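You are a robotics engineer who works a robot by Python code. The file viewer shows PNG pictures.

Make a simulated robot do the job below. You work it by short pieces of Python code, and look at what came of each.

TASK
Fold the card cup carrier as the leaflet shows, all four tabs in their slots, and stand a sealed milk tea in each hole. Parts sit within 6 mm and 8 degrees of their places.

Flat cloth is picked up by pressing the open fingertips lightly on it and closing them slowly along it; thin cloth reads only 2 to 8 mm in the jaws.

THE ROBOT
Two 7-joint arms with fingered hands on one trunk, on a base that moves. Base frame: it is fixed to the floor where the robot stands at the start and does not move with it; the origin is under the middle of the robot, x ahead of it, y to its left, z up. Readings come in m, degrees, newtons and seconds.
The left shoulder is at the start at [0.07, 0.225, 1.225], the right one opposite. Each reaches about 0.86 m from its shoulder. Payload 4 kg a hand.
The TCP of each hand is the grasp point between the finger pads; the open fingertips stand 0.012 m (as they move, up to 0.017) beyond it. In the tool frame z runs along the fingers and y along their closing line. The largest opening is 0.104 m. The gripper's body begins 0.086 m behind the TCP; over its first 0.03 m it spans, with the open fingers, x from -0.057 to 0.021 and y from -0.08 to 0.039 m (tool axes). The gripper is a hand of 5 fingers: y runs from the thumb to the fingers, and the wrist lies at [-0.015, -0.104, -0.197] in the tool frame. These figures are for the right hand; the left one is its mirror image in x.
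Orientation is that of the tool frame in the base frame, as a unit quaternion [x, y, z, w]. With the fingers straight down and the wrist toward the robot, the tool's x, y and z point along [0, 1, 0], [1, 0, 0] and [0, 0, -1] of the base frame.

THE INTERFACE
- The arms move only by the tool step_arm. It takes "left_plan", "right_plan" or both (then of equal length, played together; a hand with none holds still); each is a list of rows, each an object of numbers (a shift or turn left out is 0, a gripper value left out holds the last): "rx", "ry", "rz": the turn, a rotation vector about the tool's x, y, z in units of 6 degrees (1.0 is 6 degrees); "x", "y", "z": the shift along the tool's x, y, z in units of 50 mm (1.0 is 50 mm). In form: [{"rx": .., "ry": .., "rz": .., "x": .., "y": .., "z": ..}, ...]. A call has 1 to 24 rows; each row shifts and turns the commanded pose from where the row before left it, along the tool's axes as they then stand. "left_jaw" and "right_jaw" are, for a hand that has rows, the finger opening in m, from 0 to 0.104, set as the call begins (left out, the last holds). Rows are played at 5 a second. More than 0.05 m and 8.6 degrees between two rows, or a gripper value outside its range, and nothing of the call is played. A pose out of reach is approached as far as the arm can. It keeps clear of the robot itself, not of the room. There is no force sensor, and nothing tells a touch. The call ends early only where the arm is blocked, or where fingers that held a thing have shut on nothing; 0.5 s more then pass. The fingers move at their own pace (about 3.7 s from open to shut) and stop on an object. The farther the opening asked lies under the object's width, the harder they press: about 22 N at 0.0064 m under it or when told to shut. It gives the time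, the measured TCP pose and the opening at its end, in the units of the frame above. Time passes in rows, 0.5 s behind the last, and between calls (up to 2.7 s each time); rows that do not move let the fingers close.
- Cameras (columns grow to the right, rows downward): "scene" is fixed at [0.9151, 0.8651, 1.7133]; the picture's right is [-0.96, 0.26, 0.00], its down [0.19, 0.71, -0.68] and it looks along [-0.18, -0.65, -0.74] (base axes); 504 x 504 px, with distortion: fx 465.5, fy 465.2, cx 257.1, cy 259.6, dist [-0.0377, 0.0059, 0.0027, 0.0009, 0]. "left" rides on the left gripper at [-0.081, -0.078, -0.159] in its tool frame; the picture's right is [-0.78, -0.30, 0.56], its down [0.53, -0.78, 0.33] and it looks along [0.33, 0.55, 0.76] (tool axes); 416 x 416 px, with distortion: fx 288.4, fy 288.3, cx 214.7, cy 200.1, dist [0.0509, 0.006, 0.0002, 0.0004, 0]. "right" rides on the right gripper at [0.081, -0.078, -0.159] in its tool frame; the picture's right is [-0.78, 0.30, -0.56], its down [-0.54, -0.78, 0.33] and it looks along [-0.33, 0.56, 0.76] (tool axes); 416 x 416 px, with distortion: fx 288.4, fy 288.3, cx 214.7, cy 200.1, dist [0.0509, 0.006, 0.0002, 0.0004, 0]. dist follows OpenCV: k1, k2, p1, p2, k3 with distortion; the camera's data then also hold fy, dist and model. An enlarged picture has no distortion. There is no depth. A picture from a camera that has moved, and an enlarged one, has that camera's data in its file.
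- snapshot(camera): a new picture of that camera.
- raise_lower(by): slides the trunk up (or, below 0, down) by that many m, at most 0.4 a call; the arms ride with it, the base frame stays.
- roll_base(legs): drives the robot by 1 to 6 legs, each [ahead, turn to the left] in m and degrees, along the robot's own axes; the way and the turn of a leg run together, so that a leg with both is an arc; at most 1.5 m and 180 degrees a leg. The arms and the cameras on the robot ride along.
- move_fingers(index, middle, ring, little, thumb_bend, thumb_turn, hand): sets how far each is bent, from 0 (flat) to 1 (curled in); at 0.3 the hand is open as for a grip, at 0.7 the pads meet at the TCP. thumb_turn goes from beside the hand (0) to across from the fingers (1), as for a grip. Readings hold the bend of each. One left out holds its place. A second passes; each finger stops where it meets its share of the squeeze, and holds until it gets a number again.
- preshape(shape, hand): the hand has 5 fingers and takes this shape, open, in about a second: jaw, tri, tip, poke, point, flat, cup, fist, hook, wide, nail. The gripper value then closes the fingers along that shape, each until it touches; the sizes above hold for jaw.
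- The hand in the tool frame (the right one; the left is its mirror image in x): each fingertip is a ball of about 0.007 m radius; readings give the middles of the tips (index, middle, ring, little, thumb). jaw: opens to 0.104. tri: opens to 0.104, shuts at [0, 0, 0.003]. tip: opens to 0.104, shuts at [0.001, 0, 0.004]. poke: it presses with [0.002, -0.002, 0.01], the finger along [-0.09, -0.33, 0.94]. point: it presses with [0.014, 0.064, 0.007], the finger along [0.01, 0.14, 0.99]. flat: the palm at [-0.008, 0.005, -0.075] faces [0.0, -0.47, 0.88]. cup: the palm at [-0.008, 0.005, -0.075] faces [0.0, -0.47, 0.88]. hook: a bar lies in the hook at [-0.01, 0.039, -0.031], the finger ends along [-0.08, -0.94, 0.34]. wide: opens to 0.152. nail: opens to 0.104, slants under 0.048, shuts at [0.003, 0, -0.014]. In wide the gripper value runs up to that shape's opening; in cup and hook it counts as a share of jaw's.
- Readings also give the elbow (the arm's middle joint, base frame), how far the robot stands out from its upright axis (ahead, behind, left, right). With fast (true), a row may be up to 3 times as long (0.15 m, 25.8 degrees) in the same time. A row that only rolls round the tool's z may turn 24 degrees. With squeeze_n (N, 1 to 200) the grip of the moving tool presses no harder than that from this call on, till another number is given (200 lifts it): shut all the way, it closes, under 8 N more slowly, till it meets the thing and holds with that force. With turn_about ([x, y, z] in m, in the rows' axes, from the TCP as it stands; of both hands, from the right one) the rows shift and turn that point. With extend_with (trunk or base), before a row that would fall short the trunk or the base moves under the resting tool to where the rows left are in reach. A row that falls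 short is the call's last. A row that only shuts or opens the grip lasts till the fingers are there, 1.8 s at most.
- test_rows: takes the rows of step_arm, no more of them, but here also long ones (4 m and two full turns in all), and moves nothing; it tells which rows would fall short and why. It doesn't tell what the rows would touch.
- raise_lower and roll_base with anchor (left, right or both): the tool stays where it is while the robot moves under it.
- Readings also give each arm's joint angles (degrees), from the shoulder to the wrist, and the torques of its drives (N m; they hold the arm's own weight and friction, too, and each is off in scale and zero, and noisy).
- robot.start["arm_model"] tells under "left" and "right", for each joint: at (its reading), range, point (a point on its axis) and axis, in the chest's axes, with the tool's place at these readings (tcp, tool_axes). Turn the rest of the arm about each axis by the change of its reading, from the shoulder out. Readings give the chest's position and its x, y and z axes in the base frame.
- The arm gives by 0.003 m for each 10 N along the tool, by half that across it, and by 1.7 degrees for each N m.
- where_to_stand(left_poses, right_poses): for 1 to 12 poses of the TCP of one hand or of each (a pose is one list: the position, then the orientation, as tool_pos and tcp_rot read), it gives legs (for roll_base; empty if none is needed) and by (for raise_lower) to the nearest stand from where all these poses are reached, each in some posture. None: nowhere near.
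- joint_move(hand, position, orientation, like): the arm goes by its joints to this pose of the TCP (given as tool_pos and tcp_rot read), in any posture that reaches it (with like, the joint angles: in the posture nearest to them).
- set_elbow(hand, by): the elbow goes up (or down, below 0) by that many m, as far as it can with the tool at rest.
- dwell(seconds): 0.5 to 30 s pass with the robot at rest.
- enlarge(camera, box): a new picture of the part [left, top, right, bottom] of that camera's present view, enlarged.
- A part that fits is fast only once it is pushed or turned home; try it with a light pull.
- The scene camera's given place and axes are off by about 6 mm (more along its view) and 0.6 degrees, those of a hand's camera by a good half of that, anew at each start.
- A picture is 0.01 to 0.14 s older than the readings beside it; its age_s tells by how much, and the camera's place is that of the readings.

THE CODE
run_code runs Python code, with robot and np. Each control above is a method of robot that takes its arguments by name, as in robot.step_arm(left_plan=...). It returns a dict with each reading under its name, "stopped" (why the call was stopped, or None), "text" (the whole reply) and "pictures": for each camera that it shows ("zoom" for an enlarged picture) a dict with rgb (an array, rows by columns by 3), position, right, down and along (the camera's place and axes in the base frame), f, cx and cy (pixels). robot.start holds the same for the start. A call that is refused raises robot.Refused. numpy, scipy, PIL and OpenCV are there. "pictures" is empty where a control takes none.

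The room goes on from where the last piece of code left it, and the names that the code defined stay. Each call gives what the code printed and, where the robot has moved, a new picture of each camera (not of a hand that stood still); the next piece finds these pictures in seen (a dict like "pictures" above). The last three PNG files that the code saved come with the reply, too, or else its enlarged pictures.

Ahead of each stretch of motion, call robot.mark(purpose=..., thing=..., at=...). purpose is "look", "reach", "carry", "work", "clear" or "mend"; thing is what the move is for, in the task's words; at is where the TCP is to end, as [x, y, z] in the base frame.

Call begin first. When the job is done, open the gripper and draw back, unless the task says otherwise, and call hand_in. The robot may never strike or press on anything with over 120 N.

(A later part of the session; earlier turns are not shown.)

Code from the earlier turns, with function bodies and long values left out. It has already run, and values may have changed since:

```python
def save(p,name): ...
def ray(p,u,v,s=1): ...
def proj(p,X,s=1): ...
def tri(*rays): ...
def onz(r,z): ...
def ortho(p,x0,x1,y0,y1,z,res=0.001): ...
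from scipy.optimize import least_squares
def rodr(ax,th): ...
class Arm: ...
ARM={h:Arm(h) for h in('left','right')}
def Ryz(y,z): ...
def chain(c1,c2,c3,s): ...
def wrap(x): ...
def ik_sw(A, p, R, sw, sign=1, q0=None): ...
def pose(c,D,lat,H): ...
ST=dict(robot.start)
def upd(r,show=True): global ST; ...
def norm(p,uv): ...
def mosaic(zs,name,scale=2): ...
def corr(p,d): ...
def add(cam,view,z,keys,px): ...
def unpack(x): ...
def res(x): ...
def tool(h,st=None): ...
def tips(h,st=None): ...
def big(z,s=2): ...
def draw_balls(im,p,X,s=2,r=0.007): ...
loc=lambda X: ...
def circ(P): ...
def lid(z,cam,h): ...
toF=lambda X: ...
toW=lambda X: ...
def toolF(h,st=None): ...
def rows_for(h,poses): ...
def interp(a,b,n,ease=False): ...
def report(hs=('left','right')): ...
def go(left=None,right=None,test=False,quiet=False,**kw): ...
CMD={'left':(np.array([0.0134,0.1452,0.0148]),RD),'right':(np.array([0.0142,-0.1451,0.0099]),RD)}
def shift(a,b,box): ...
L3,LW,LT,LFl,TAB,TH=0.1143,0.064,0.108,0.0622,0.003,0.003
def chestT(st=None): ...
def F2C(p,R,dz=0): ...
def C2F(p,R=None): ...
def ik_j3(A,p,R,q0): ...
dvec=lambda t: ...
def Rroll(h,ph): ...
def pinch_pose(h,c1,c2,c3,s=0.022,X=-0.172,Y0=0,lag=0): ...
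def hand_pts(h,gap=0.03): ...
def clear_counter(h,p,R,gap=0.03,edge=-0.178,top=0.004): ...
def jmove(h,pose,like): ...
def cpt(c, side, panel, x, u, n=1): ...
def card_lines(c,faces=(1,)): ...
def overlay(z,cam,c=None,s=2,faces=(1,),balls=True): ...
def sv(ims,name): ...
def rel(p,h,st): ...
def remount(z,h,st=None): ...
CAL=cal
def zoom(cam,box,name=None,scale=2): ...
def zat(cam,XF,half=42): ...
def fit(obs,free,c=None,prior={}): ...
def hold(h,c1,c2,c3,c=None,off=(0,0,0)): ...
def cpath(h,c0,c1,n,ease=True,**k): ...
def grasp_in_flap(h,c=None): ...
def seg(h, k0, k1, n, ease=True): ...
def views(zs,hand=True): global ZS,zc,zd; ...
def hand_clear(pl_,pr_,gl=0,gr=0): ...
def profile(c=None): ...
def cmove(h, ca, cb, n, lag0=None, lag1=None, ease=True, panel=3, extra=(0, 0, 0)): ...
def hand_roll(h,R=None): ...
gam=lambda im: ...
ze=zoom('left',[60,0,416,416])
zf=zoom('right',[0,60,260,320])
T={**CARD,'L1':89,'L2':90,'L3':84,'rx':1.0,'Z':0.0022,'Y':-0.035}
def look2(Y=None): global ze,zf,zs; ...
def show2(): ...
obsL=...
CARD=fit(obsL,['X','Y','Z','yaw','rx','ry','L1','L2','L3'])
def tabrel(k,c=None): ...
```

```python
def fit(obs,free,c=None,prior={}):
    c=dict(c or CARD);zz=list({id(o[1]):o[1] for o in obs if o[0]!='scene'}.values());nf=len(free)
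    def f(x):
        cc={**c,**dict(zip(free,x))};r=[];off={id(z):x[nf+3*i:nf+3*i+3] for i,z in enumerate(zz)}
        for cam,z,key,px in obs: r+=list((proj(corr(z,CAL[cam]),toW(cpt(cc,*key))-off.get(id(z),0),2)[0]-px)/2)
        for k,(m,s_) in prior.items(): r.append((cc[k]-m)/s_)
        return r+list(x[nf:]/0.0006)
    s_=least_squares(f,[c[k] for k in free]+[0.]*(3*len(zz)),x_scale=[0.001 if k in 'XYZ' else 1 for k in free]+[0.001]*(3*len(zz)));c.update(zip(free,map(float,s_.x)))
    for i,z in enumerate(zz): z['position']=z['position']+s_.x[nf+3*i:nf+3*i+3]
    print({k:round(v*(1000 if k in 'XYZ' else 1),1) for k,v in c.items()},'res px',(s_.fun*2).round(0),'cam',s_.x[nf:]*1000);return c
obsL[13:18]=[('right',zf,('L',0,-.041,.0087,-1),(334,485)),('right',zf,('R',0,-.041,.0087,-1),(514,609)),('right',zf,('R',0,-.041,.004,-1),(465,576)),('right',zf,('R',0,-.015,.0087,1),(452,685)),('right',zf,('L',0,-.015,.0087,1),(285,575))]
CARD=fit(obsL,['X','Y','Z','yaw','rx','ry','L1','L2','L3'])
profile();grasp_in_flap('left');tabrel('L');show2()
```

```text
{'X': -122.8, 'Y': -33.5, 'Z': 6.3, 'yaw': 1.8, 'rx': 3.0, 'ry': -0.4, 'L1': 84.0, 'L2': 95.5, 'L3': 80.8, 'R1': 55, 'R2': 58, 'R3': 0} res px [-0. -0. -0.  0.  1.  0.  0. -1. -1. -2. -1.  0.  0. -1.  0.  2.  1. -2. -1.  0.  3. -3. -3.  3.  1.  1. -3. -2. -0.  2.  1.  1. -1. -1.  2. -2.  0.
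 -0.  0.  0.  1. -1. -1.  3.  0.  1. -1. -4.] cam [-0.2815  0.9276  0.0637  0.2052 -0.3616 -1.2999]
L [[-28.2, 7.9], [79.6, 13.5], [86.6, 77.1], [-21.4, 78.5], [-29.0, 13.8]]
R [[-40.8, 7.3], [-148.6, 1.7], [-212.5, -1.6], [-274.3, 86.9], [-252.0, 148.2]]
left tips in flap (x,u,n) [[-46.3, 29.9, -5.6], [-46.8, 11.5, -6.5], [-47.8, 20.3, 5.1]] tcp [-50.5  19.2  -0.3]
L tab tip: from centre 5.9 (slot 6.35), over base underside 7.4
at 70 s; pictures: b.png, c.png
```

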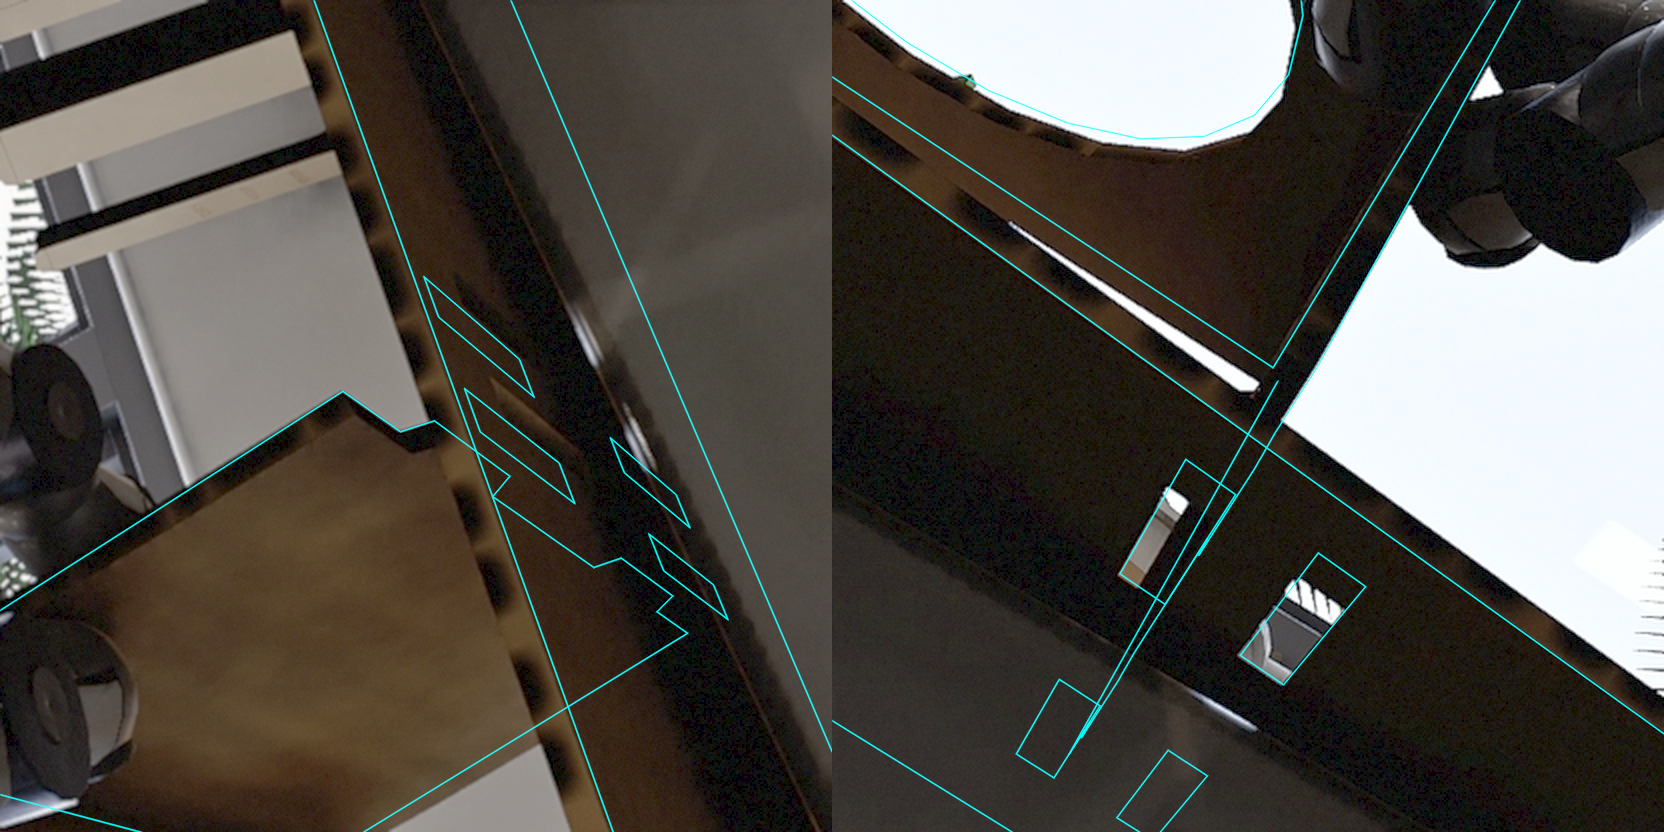

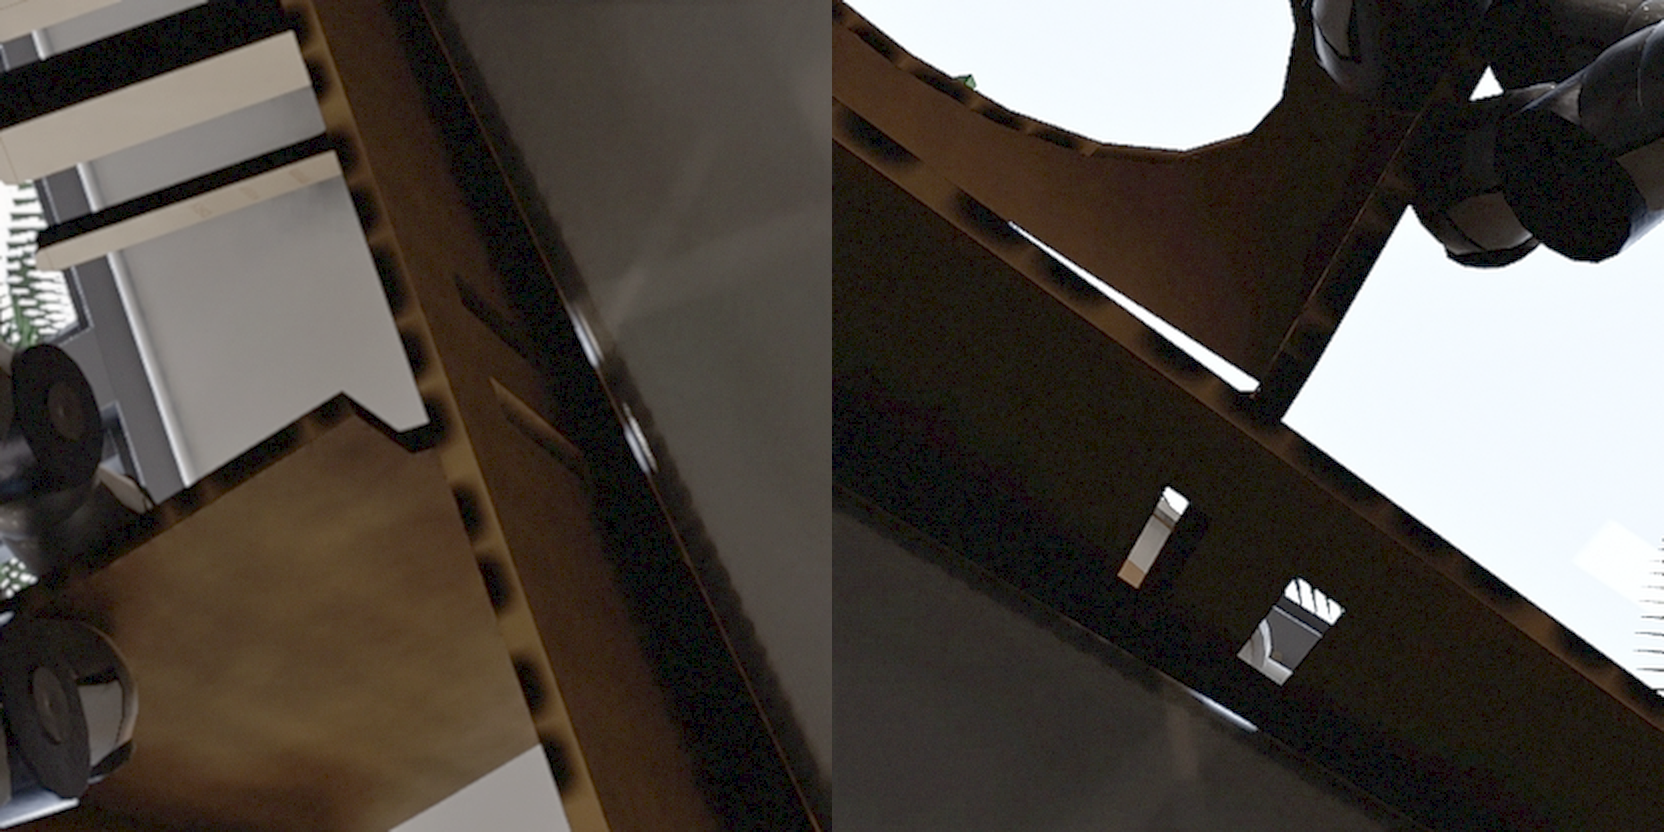

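```python
p0,R0_=CMD['left']
r=go(left=interp(CMD['left'],(p0+[0,0.0009,-0.009],R0_),5))
CARD.update(L2=98,L1=82,rx=2.2,Z=0.0046)
look2()
def show3():
    sv([gam(big(ze)),gam(big(zf))],'b.png');sv([overlay(zs,'scene',balls=False)[150:950,150:],gam(big(zs))[150:950,150:]],'a.png')
show3()
```

```text
left pos [-173.1  -23.2   48.6] err [-1.1  2.2 -0.6] rot err [-0.  -0.3  0.2] gap 0.0001 bend [0.7, 0.7, 1.0, 1.0, 0.7, 1.0]
   q [30.2, 25.0, -83.5, 89.7, 97.1, 39.5, -144.3] tau [9.81, -0.73, 4.52, 7.44, -0.44, 0.31, 0.11]
   tips [[-168.7, -29.6, 38.7], [-169.3, -28.3, 57.1], [-239.2, -18.0, 73.5], [-245.1, -16.4, 84.8], [-170.6, -17.8, 46.9]]
right pos [-169.8 -123.8    0.7] err [ 1.2 -1.8  0.2] rot err [-0.1 -0.1 -0.1] gap 0.0003 bend [0.69, 0.7, 1.0, 1.0, 0.71, 1.0]
   q [22.4, 13.8, -79.4, 45.6, 74.9, 95.1, -31.4] tau [9.53, -0.47, 2.65, 1.5, -0.41, 0.18, -0.06]
   tips [[-165.6, -114.4, 7.6], [-166.4, -132.0, 8.4], [-236.1, -148.9, -3.7], [-239.4, -160.6, -4.7], [-167.6, -122.7, -4.3]]
chest z 1.2926 clock 71.4
at 71 s; pictures: scene, right, left, c.png, b.png, a.png
```

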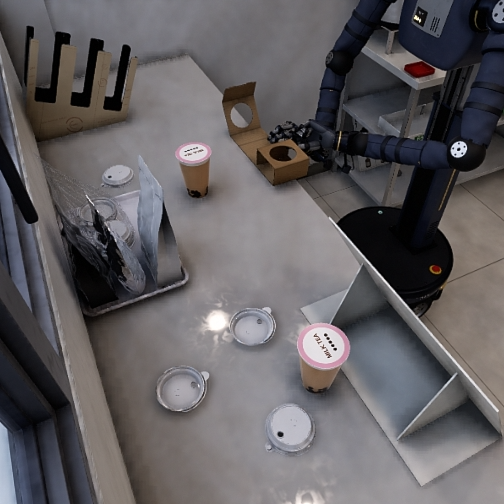

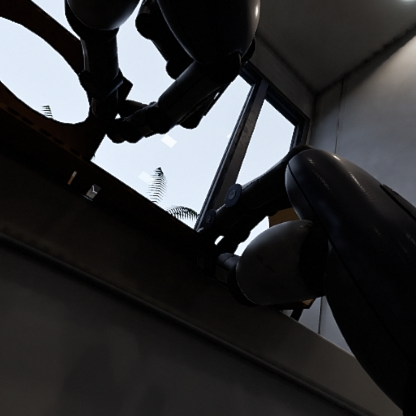

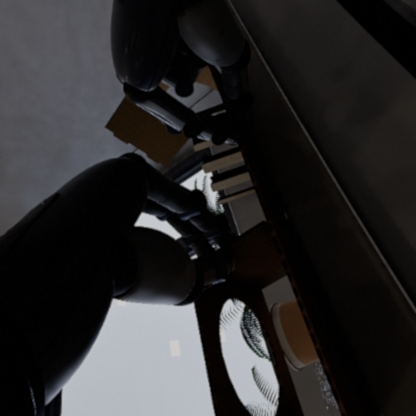

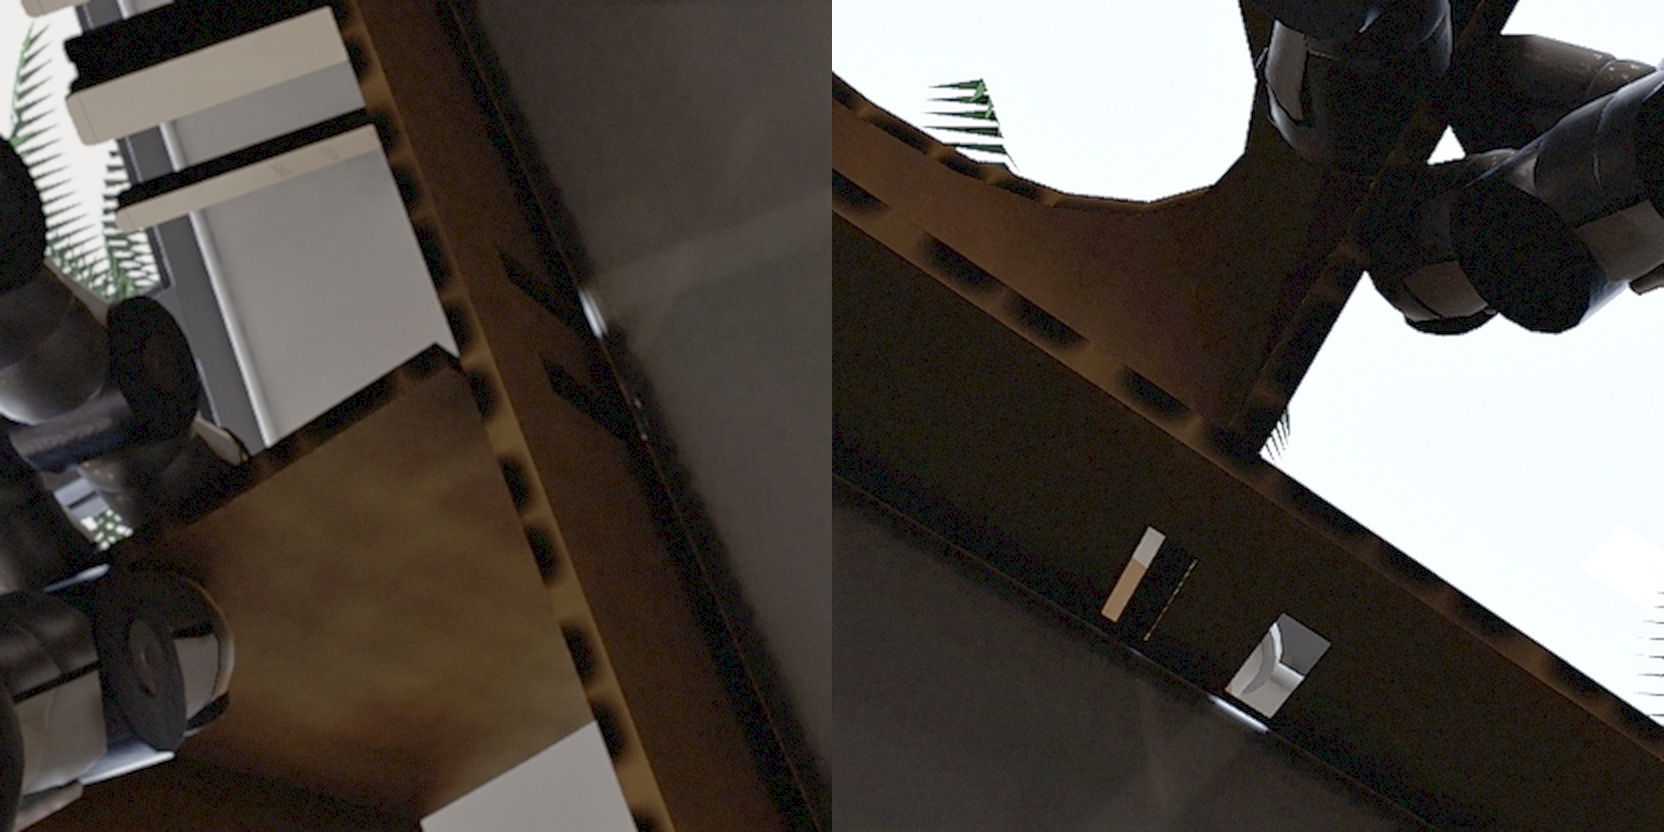

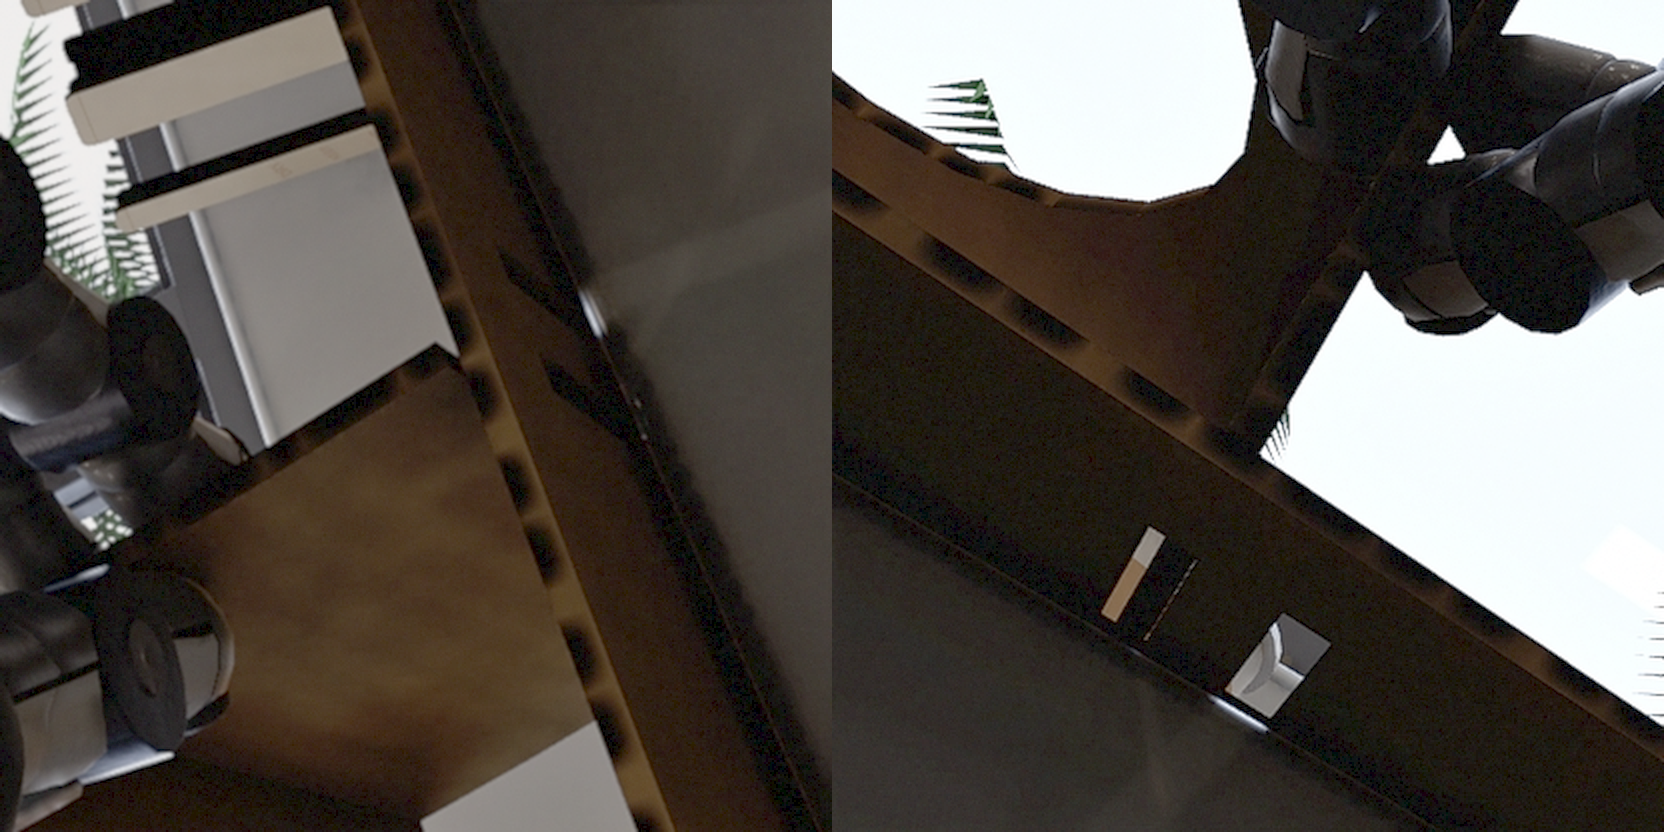

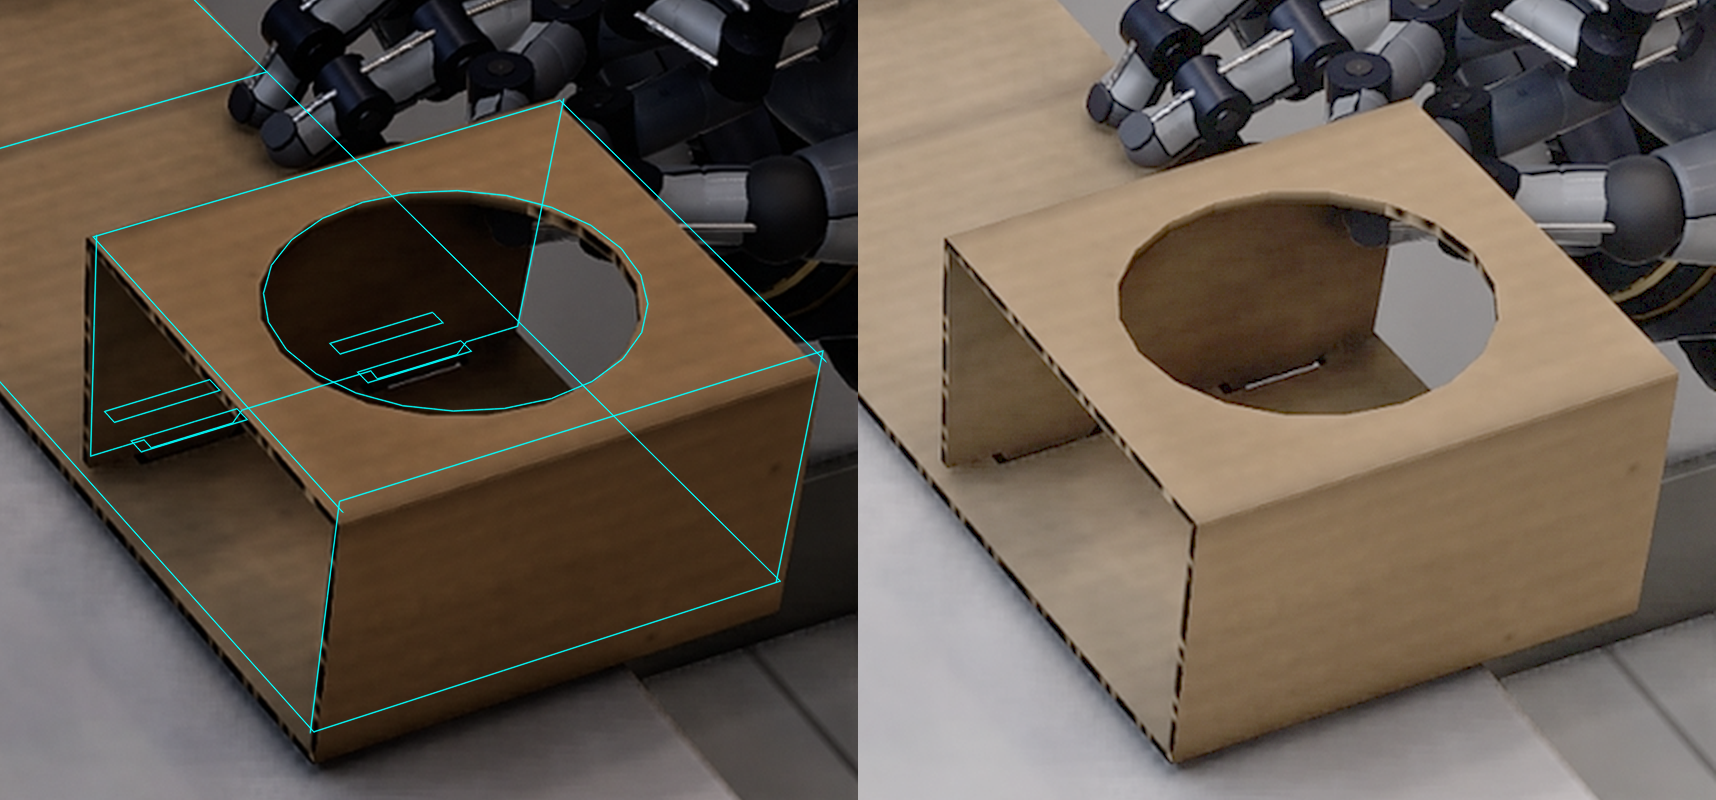

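```python
CARD=fit([('scene',zs,('L',0,.041,.0087),(291,614)),('scene',zs,('L',0,-.041,.0087),(620,513)),('scene',zs,('L',3,.053,LFl),(238,615)),('scene',zs,('L',3,-.053,LFl),(666,479)),
('scene',zs,('L',2,.056,LT,-1),(237,386)),('scene',zs,('L',2,-.056,LT,-1),(709,248)),('scene',zs,('L',2,.056,0,-1),(489,672)),('scene',zs,('L',2,-.056,0,-1),(971,520)),('scene',zs,('L',1,.056,0,-1),(468,912)),('scene',zs,('L',1,-.056,0,-1),(929,759)),
('right',zf,('L',0,-.041,.0087,-1),(317,525)),('right',zf,('R',0,-.041,.0087,-1),(500,642)),('right',zf,('R',0,-.015,.0087,1),(439,718)),('left',ze,('L',3,-.053,LFl,-1),(436,342)),('left',ze,('L',0,-.041,.004,-1),(541,352))],['X','Y','Z','yaw','rx','ry','L1','L2','L3'])
profile();tabrel('L')
def about(pose,c,deg,d=(0,0,0)):
    Q=rodr([1,0,0],np.radians(deg));return (c+Q@(pose[0]-c)+np.array(d),Q@pose[1])
piv=cpt(CARD,'L',3,-0.05,LFl+TAB,0)
tilt=270-(CARD['L1']+CARD['L2']+CARD['L3']+CARD['rx']);print(tilt,piv)
dz=-(piv[2]+0.002)
pl=[about(CMD['left'],piv,tilt*a_,(0,0,dz*b_)) for a_,b_ in ((0,0.35),(0.15,0.65),(0.4,0.8),(0.7,0.9),(1,1),(1,1))]
r=go(left=pl)
CARD.update(L1=90,L2=90,L3=90,rx=0,Z=0.0003)
def look2(Y=None,side=1):
    global zs,ze,zf
    Y=CARD['Y'] if Y is None else Y
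    zs=zat('scene',[-0.125,Y+0.03*side,0.03],36);ze=zat('left',[-0.165,Y+0.006*side,0.015],60);zf=zat('right',[-0.165,Y+0.006*side,0.015],60)
    show3()
look2()
```

```text
{'X': -122.4, 'Y': -32.9, 'Z': 2.5, 'yaw': 1.8, 'rx': 1.0, 'ry': 0.0, 'L1': 82.6, 'L2': 96.6, 'L3': 82.2, 'R1': 55, 'R2': 58, 'R3': 0} res px [-1. -1.  0. -2. -0.  0. -2.  4.  3.  1. -2. -0. -0. -0.  1. -2. -3.  2.  2.  1. -3. -2.  2.  3.  1. -2. -2.  0.  1. -1. -2.  2.  0. -2. -3.  2.] cam [-0.5174  0.6697  0.1172 -0.4782 -0.9542  0.5811]
L [[-27.5, 4.1], [80.4, 5.9], [87.9, 69.5], [-20.0, 69.9], [-28.7, 5.3]]
R [[-40.2, 3.8], [-148.1, 2.0], [-212.0, 0.9], [-270.8, 91.5], [-246.4, 151.9]]
L tab tip: from centre 5.2 (slot 6.35), over base underside 2.7
7.639753211717334 [-0.1726 -0.0293  0.0053]
left pos [-172.8  -27.7   43.7] err [-0.8  3.5  1.6] rot err [-0.1 -0.4  0.4] gap 0.0001 bend [0.7, 0.71, 1.0, 1.0, 0.7, 1.0]
   q [30.3, 24.4, -82.9, 90.7, 105.7, 37.3, -158.1] tau [8.72, -1.82, 2.06, 6.98, -0.11, -1.79, 0.25]
   tips [[-168.5, -32.8, 34.3], [-169.9, -32.6, 52.6], [-238.9, -26.1, 69.0], [-244.9, -26.1, 80.4], [-169.4, -20.0, 42.6]]
right pos [-170.  -124.3    0.7] err [ 1.  -2.3  0.2] rot err [-0.1 -0.2 -0.2] gap 0.0003 bend [0.69, 0.7, 1.0, 1.0, 0.71, 1.0]
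   q [22.4, 13.8, -79.4, 45.5, 75.0, 95.2, -31.2] tau [9.53, -1.17, 1.51, 2.52, -1.04, -0.01, -0.01]
   tips [[-166.7, -116.2, 7.0], [-167.1, -131.9, 6.4], [-236.4, -149.1, -3.8], [-239.8, -160.8, -4.8], [-167.4, -124.5, -5.7]]
chest z 1.2934 clock 73.1
at 73 s; pictures: scene, right, left, b.png, a.png
```

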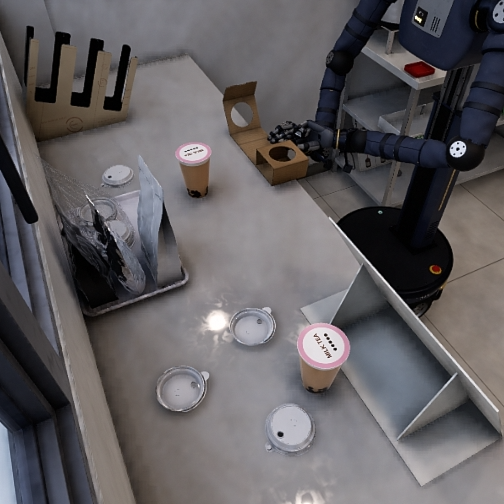

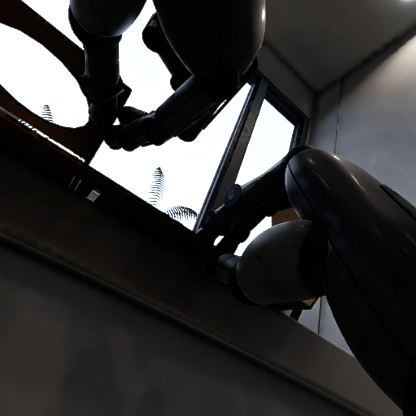

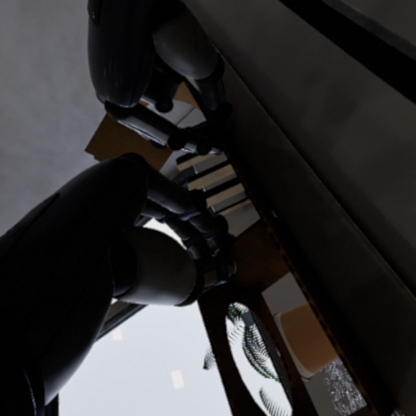

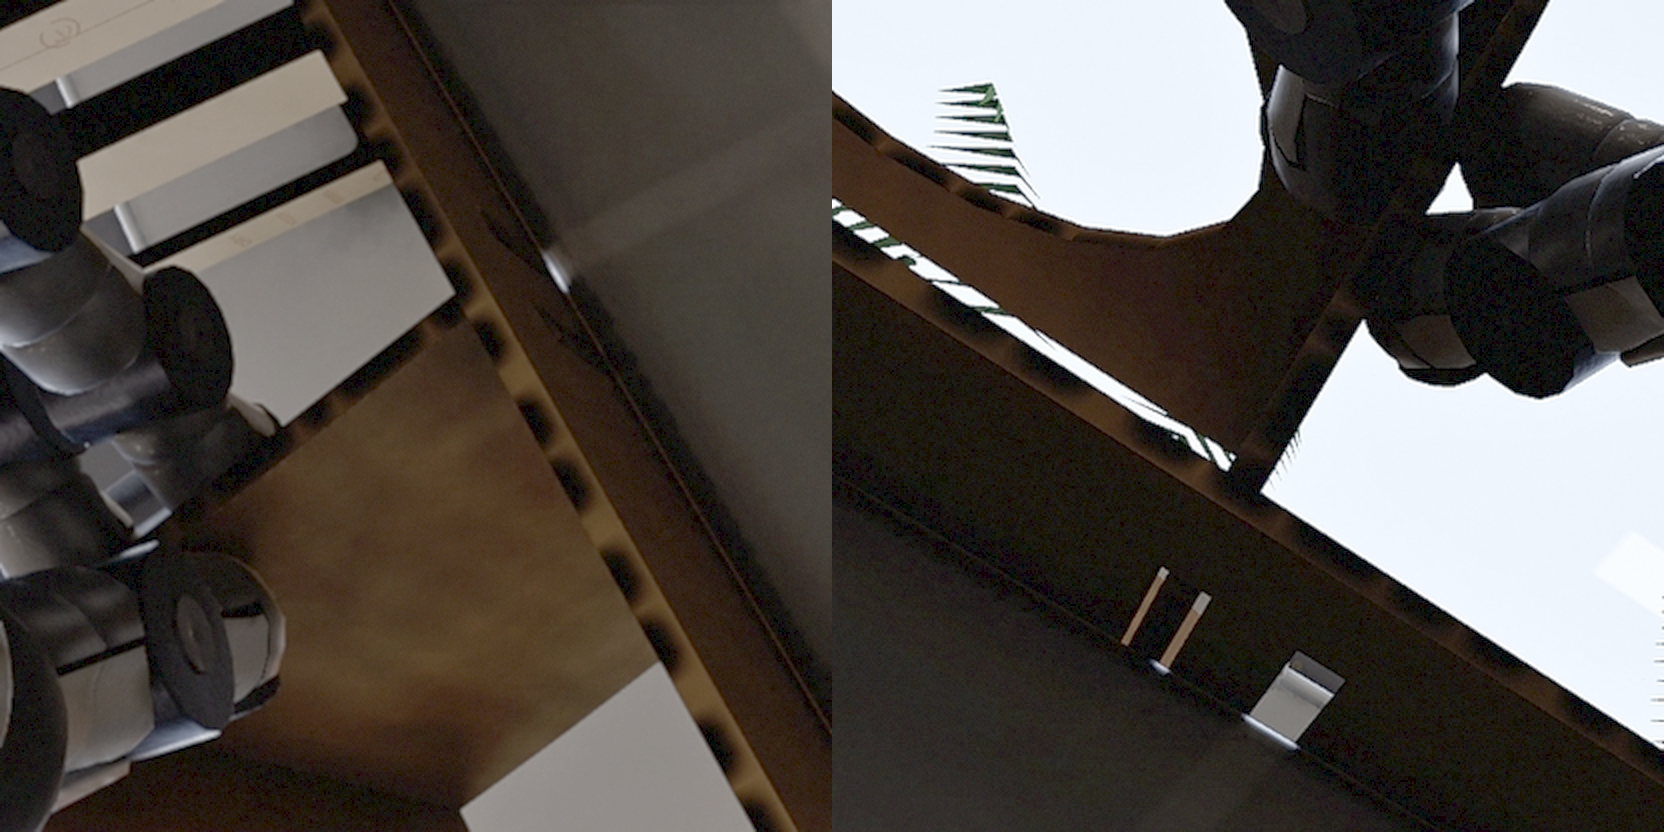

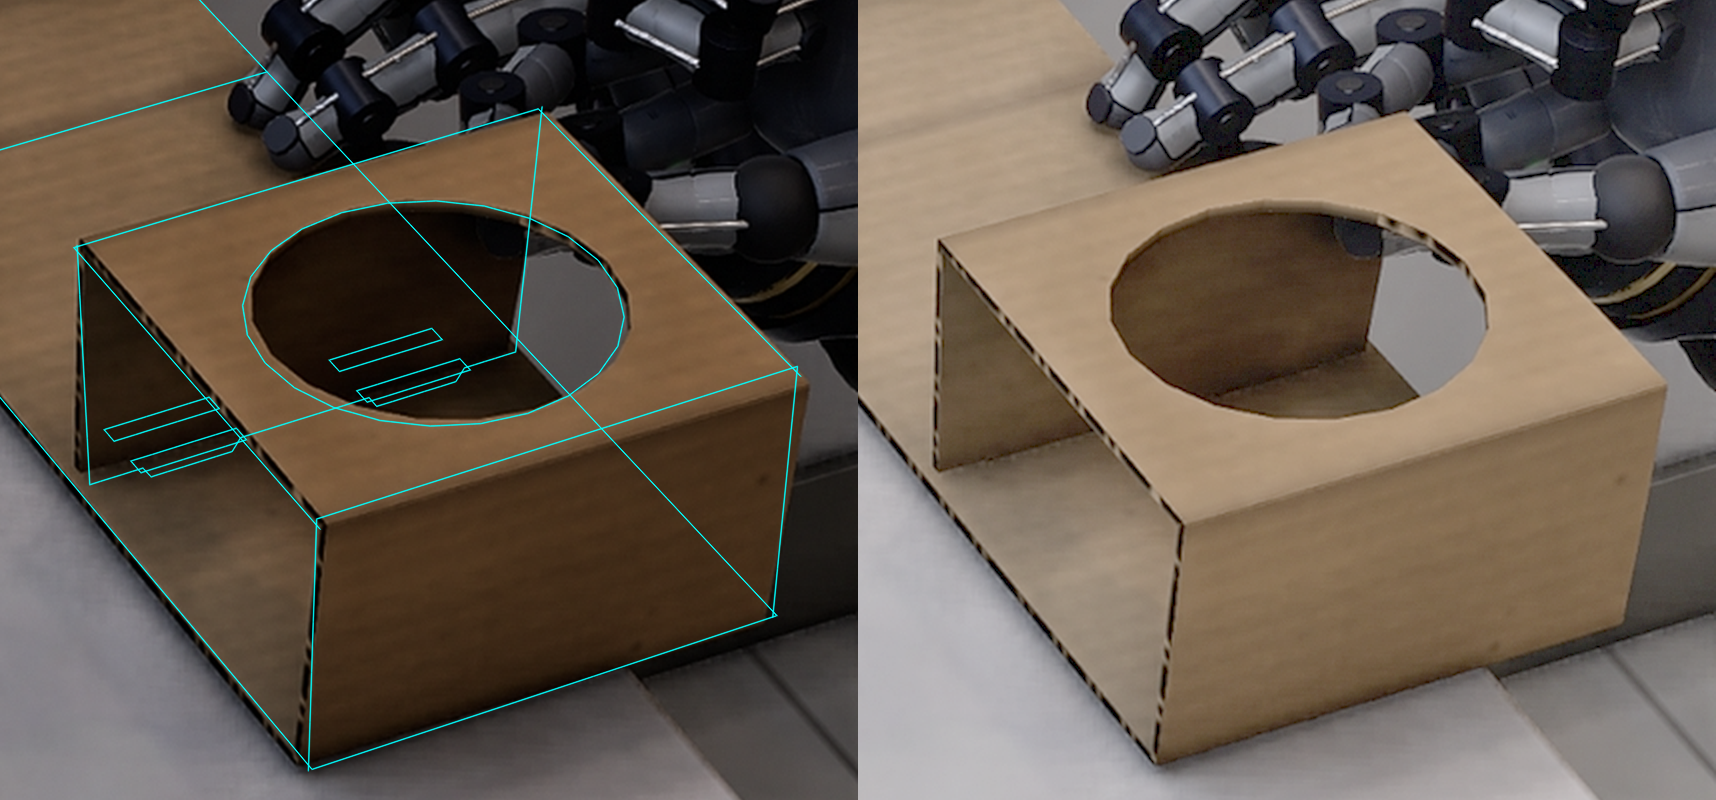

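```python
def force(h,tau0,tau1,q=None):
    x,R,P,Ax=ARM[h].fk(q or ST[h+'_joint angles']);J=np.cross(Ax,x-P);return np.linalg.lstsq(J,np.array(tau1)-np.array(tau0),rcond=None)[0].round(1)
print('left pushes with',force('left',[9.81,-0.73,4.52,7.44,-0.44,0.31,0.11],ST['left_joint torques']),'right',force('right',[9.53,-0.47,2.65,1.5,-0.41,0.18,-0.06],ST['right_joint torques']))
PL=CMD['left']
r=go(left=interp(PL,(PL[0]+[0,0.001,0.011],PL[1]),4))
CARD.update(rx=3.5,Z=0.007,L1=86,L2=94,L3=86)
look2()
```

```text
left pushes with [ 1.4 -5.1 -4.9] right [-1.4  1.8  0.9]
left pos [-173.3  -28.9   51.9] err [-1.2  1.3 -1.2] rot err [ 0.  -0.2  0.1] gap 0.0001 bend [0.7, 0.7, 1.0, 1.0, 0.7, 1.0]
   q [30.7, 25.0, -82.6, 92.7, 108.4, 36.9, -160.8] tau [10.11, -0.84, 4.85, 8.84, -0.57, 0.08, 0.02]
   tips [[-168.3, -34.6, 41.6], [-168.7, -35.9, 60.7], [-239.3, -27.1, 77.5], [-245.1, -27.1, 88.9], [-169.5, -21.8, 50.5]]
right pos [-170.3 -124.1    0.9] err [ 0.7 -2.1  0.4] rot err [ 0.  -0.3 -0. ] gap 0.0003 bend [0.68, 0.7, 1.0, 1.0, 0.72, 1.0]
   q [22.4, 13.8, -79.4, 45.7, 74.9, 95.2, -31.2] tau [9.02, -0.46, 1.67, 1.76, -0.54, -0.4, -0.09]
   tips [[-165.3, -113.8, 9.7], [-166.5, -132.8, 7.9], [-236.6, -149.2, -3.8], [-239.9, -160.9, -4.8], [-168.4, -125.2, -4.2]]
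chest z 1.2932 clock 74.3
at 74 s; pictures: scene, right, left, b.png, a.png
```

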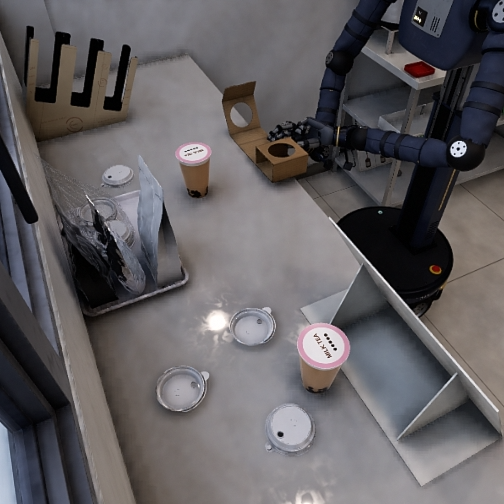

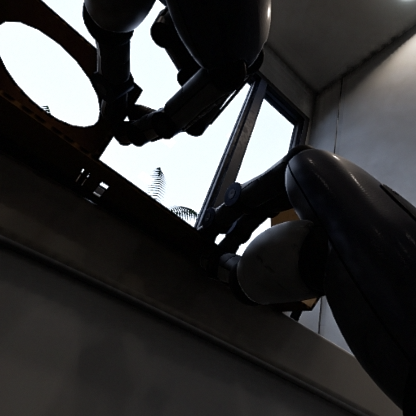

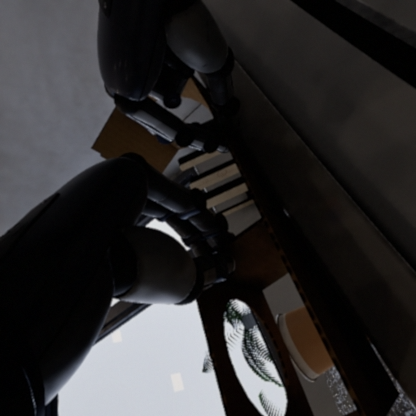

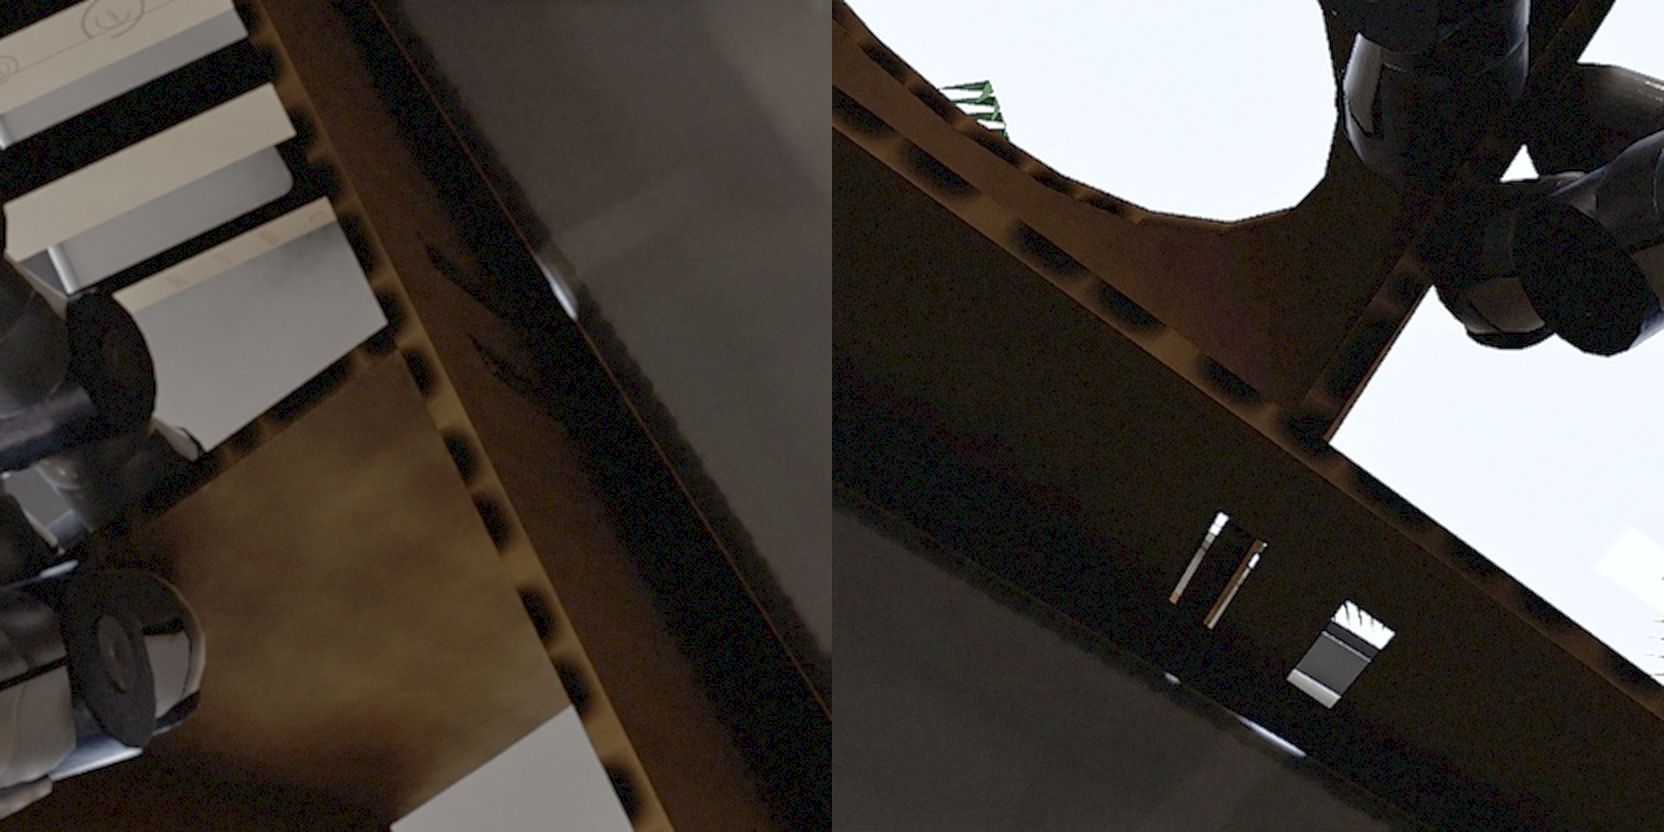

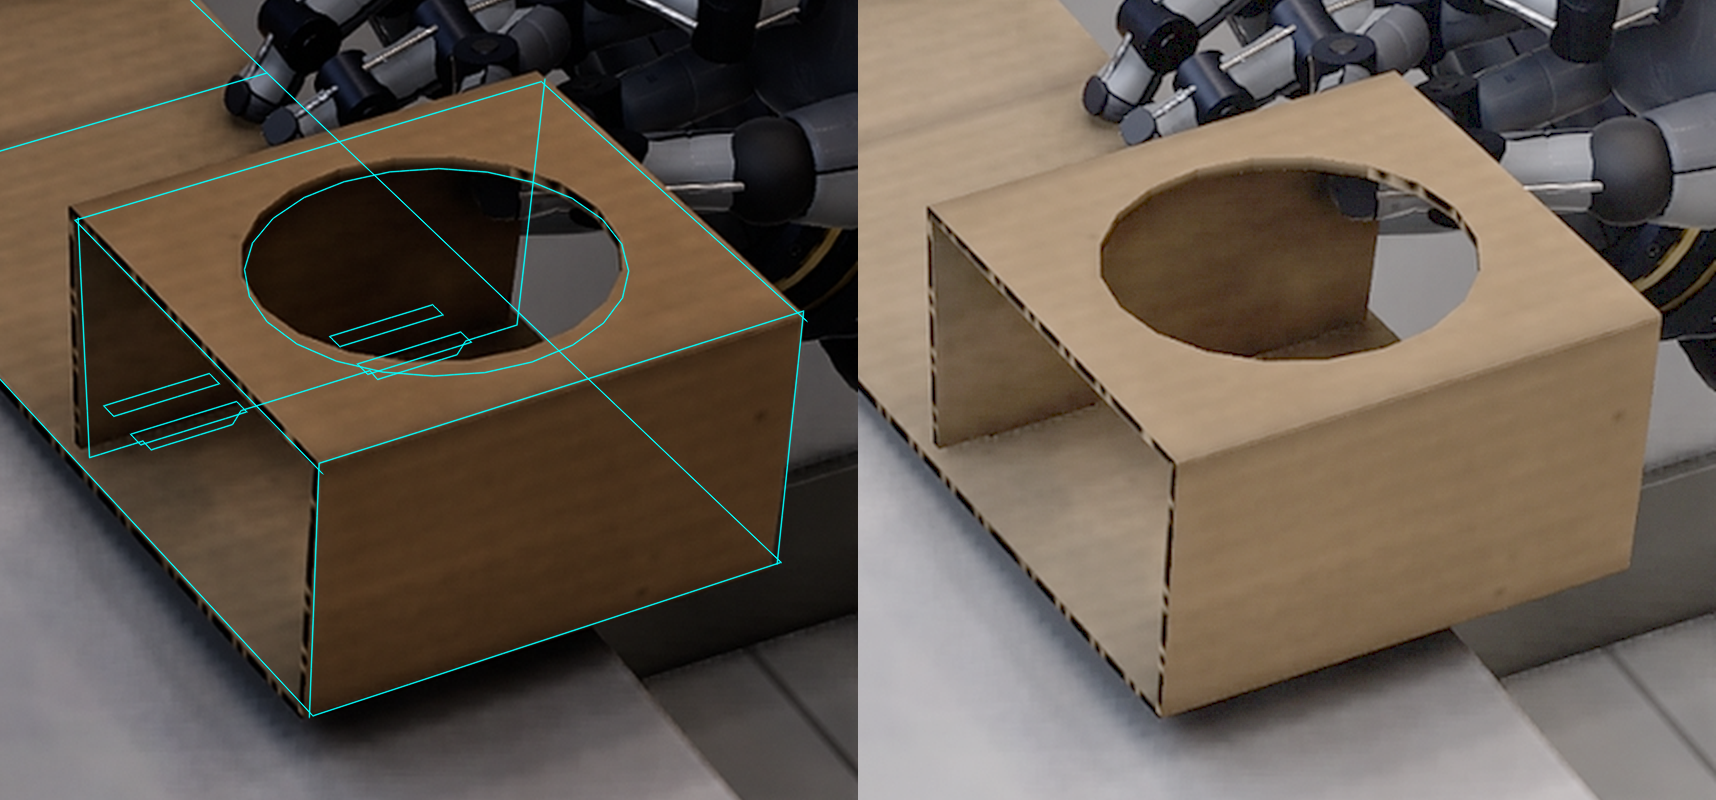

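```python
robot.mark(purpose='clear',thing='left cell of the card cup carrier',at=toW([-0.205,-0.025,0.05]).tolist())
pe=about(PL,piv,-3.0,(0,0.0005,0.0035))
go(left=interp(CMD['left'],pe,3),quiet=True)
r=go(left=[CMD['left']],left_jaw=0.016)
CARD.update(rx=0,Z=0.0003,L1=85,L2=95,L3=85,Y=-0.035)
look2()
```

```text
left pos [-172.5  -27.9   45.2] err [-0.4  0.9 -0.4] rot err [ 0.1 -0.2  0.1] gap 0.0168 bend [0.64, 0.64, 0.96, 0.96, 0.64, 1.0]
   q [29.9, 24.7, -82.6, 90.4, 102.3, 37.4, -153.0] tau [9.73, 0.13, 5.03, 7.29, -0.45, 0.69, 0.11]
   tips [[-168.4, -43.0, 36.3], [-168.4, -42.8, 53.2], [-228.0, -21.8, 70.6], [-234.3, -21.1, 82.9], [-169.1, -12.1, 45.7]]
right pos [-170.3 -123.3    0.2] err [ 0.7 -1.3 -0.3] rot err [-0.1 -0.2 -0. ] gap 0.0003 bend [0.69, 0.7, 1.0, 1.0, 0.71, 1.0]
   q [22.4, 13.7, -79.5, 45.6, 74.9, 95.1, -31.3] tau [10.16, 0.36, 3.15, 1.46, -0.37, 0.36, -0.05]
   tips [[-165.8, -113.6, 7.4], [-166.2, -133.3, 7.2], [-236.6, -148.4, -4.3], [-239.9, -160.1, -5.3], [-168.4, -124.4, -4.9]]
chest z 1.2932 clock 76.7
at 77 s; pictures: scene, right, left, b.png, a.png
```

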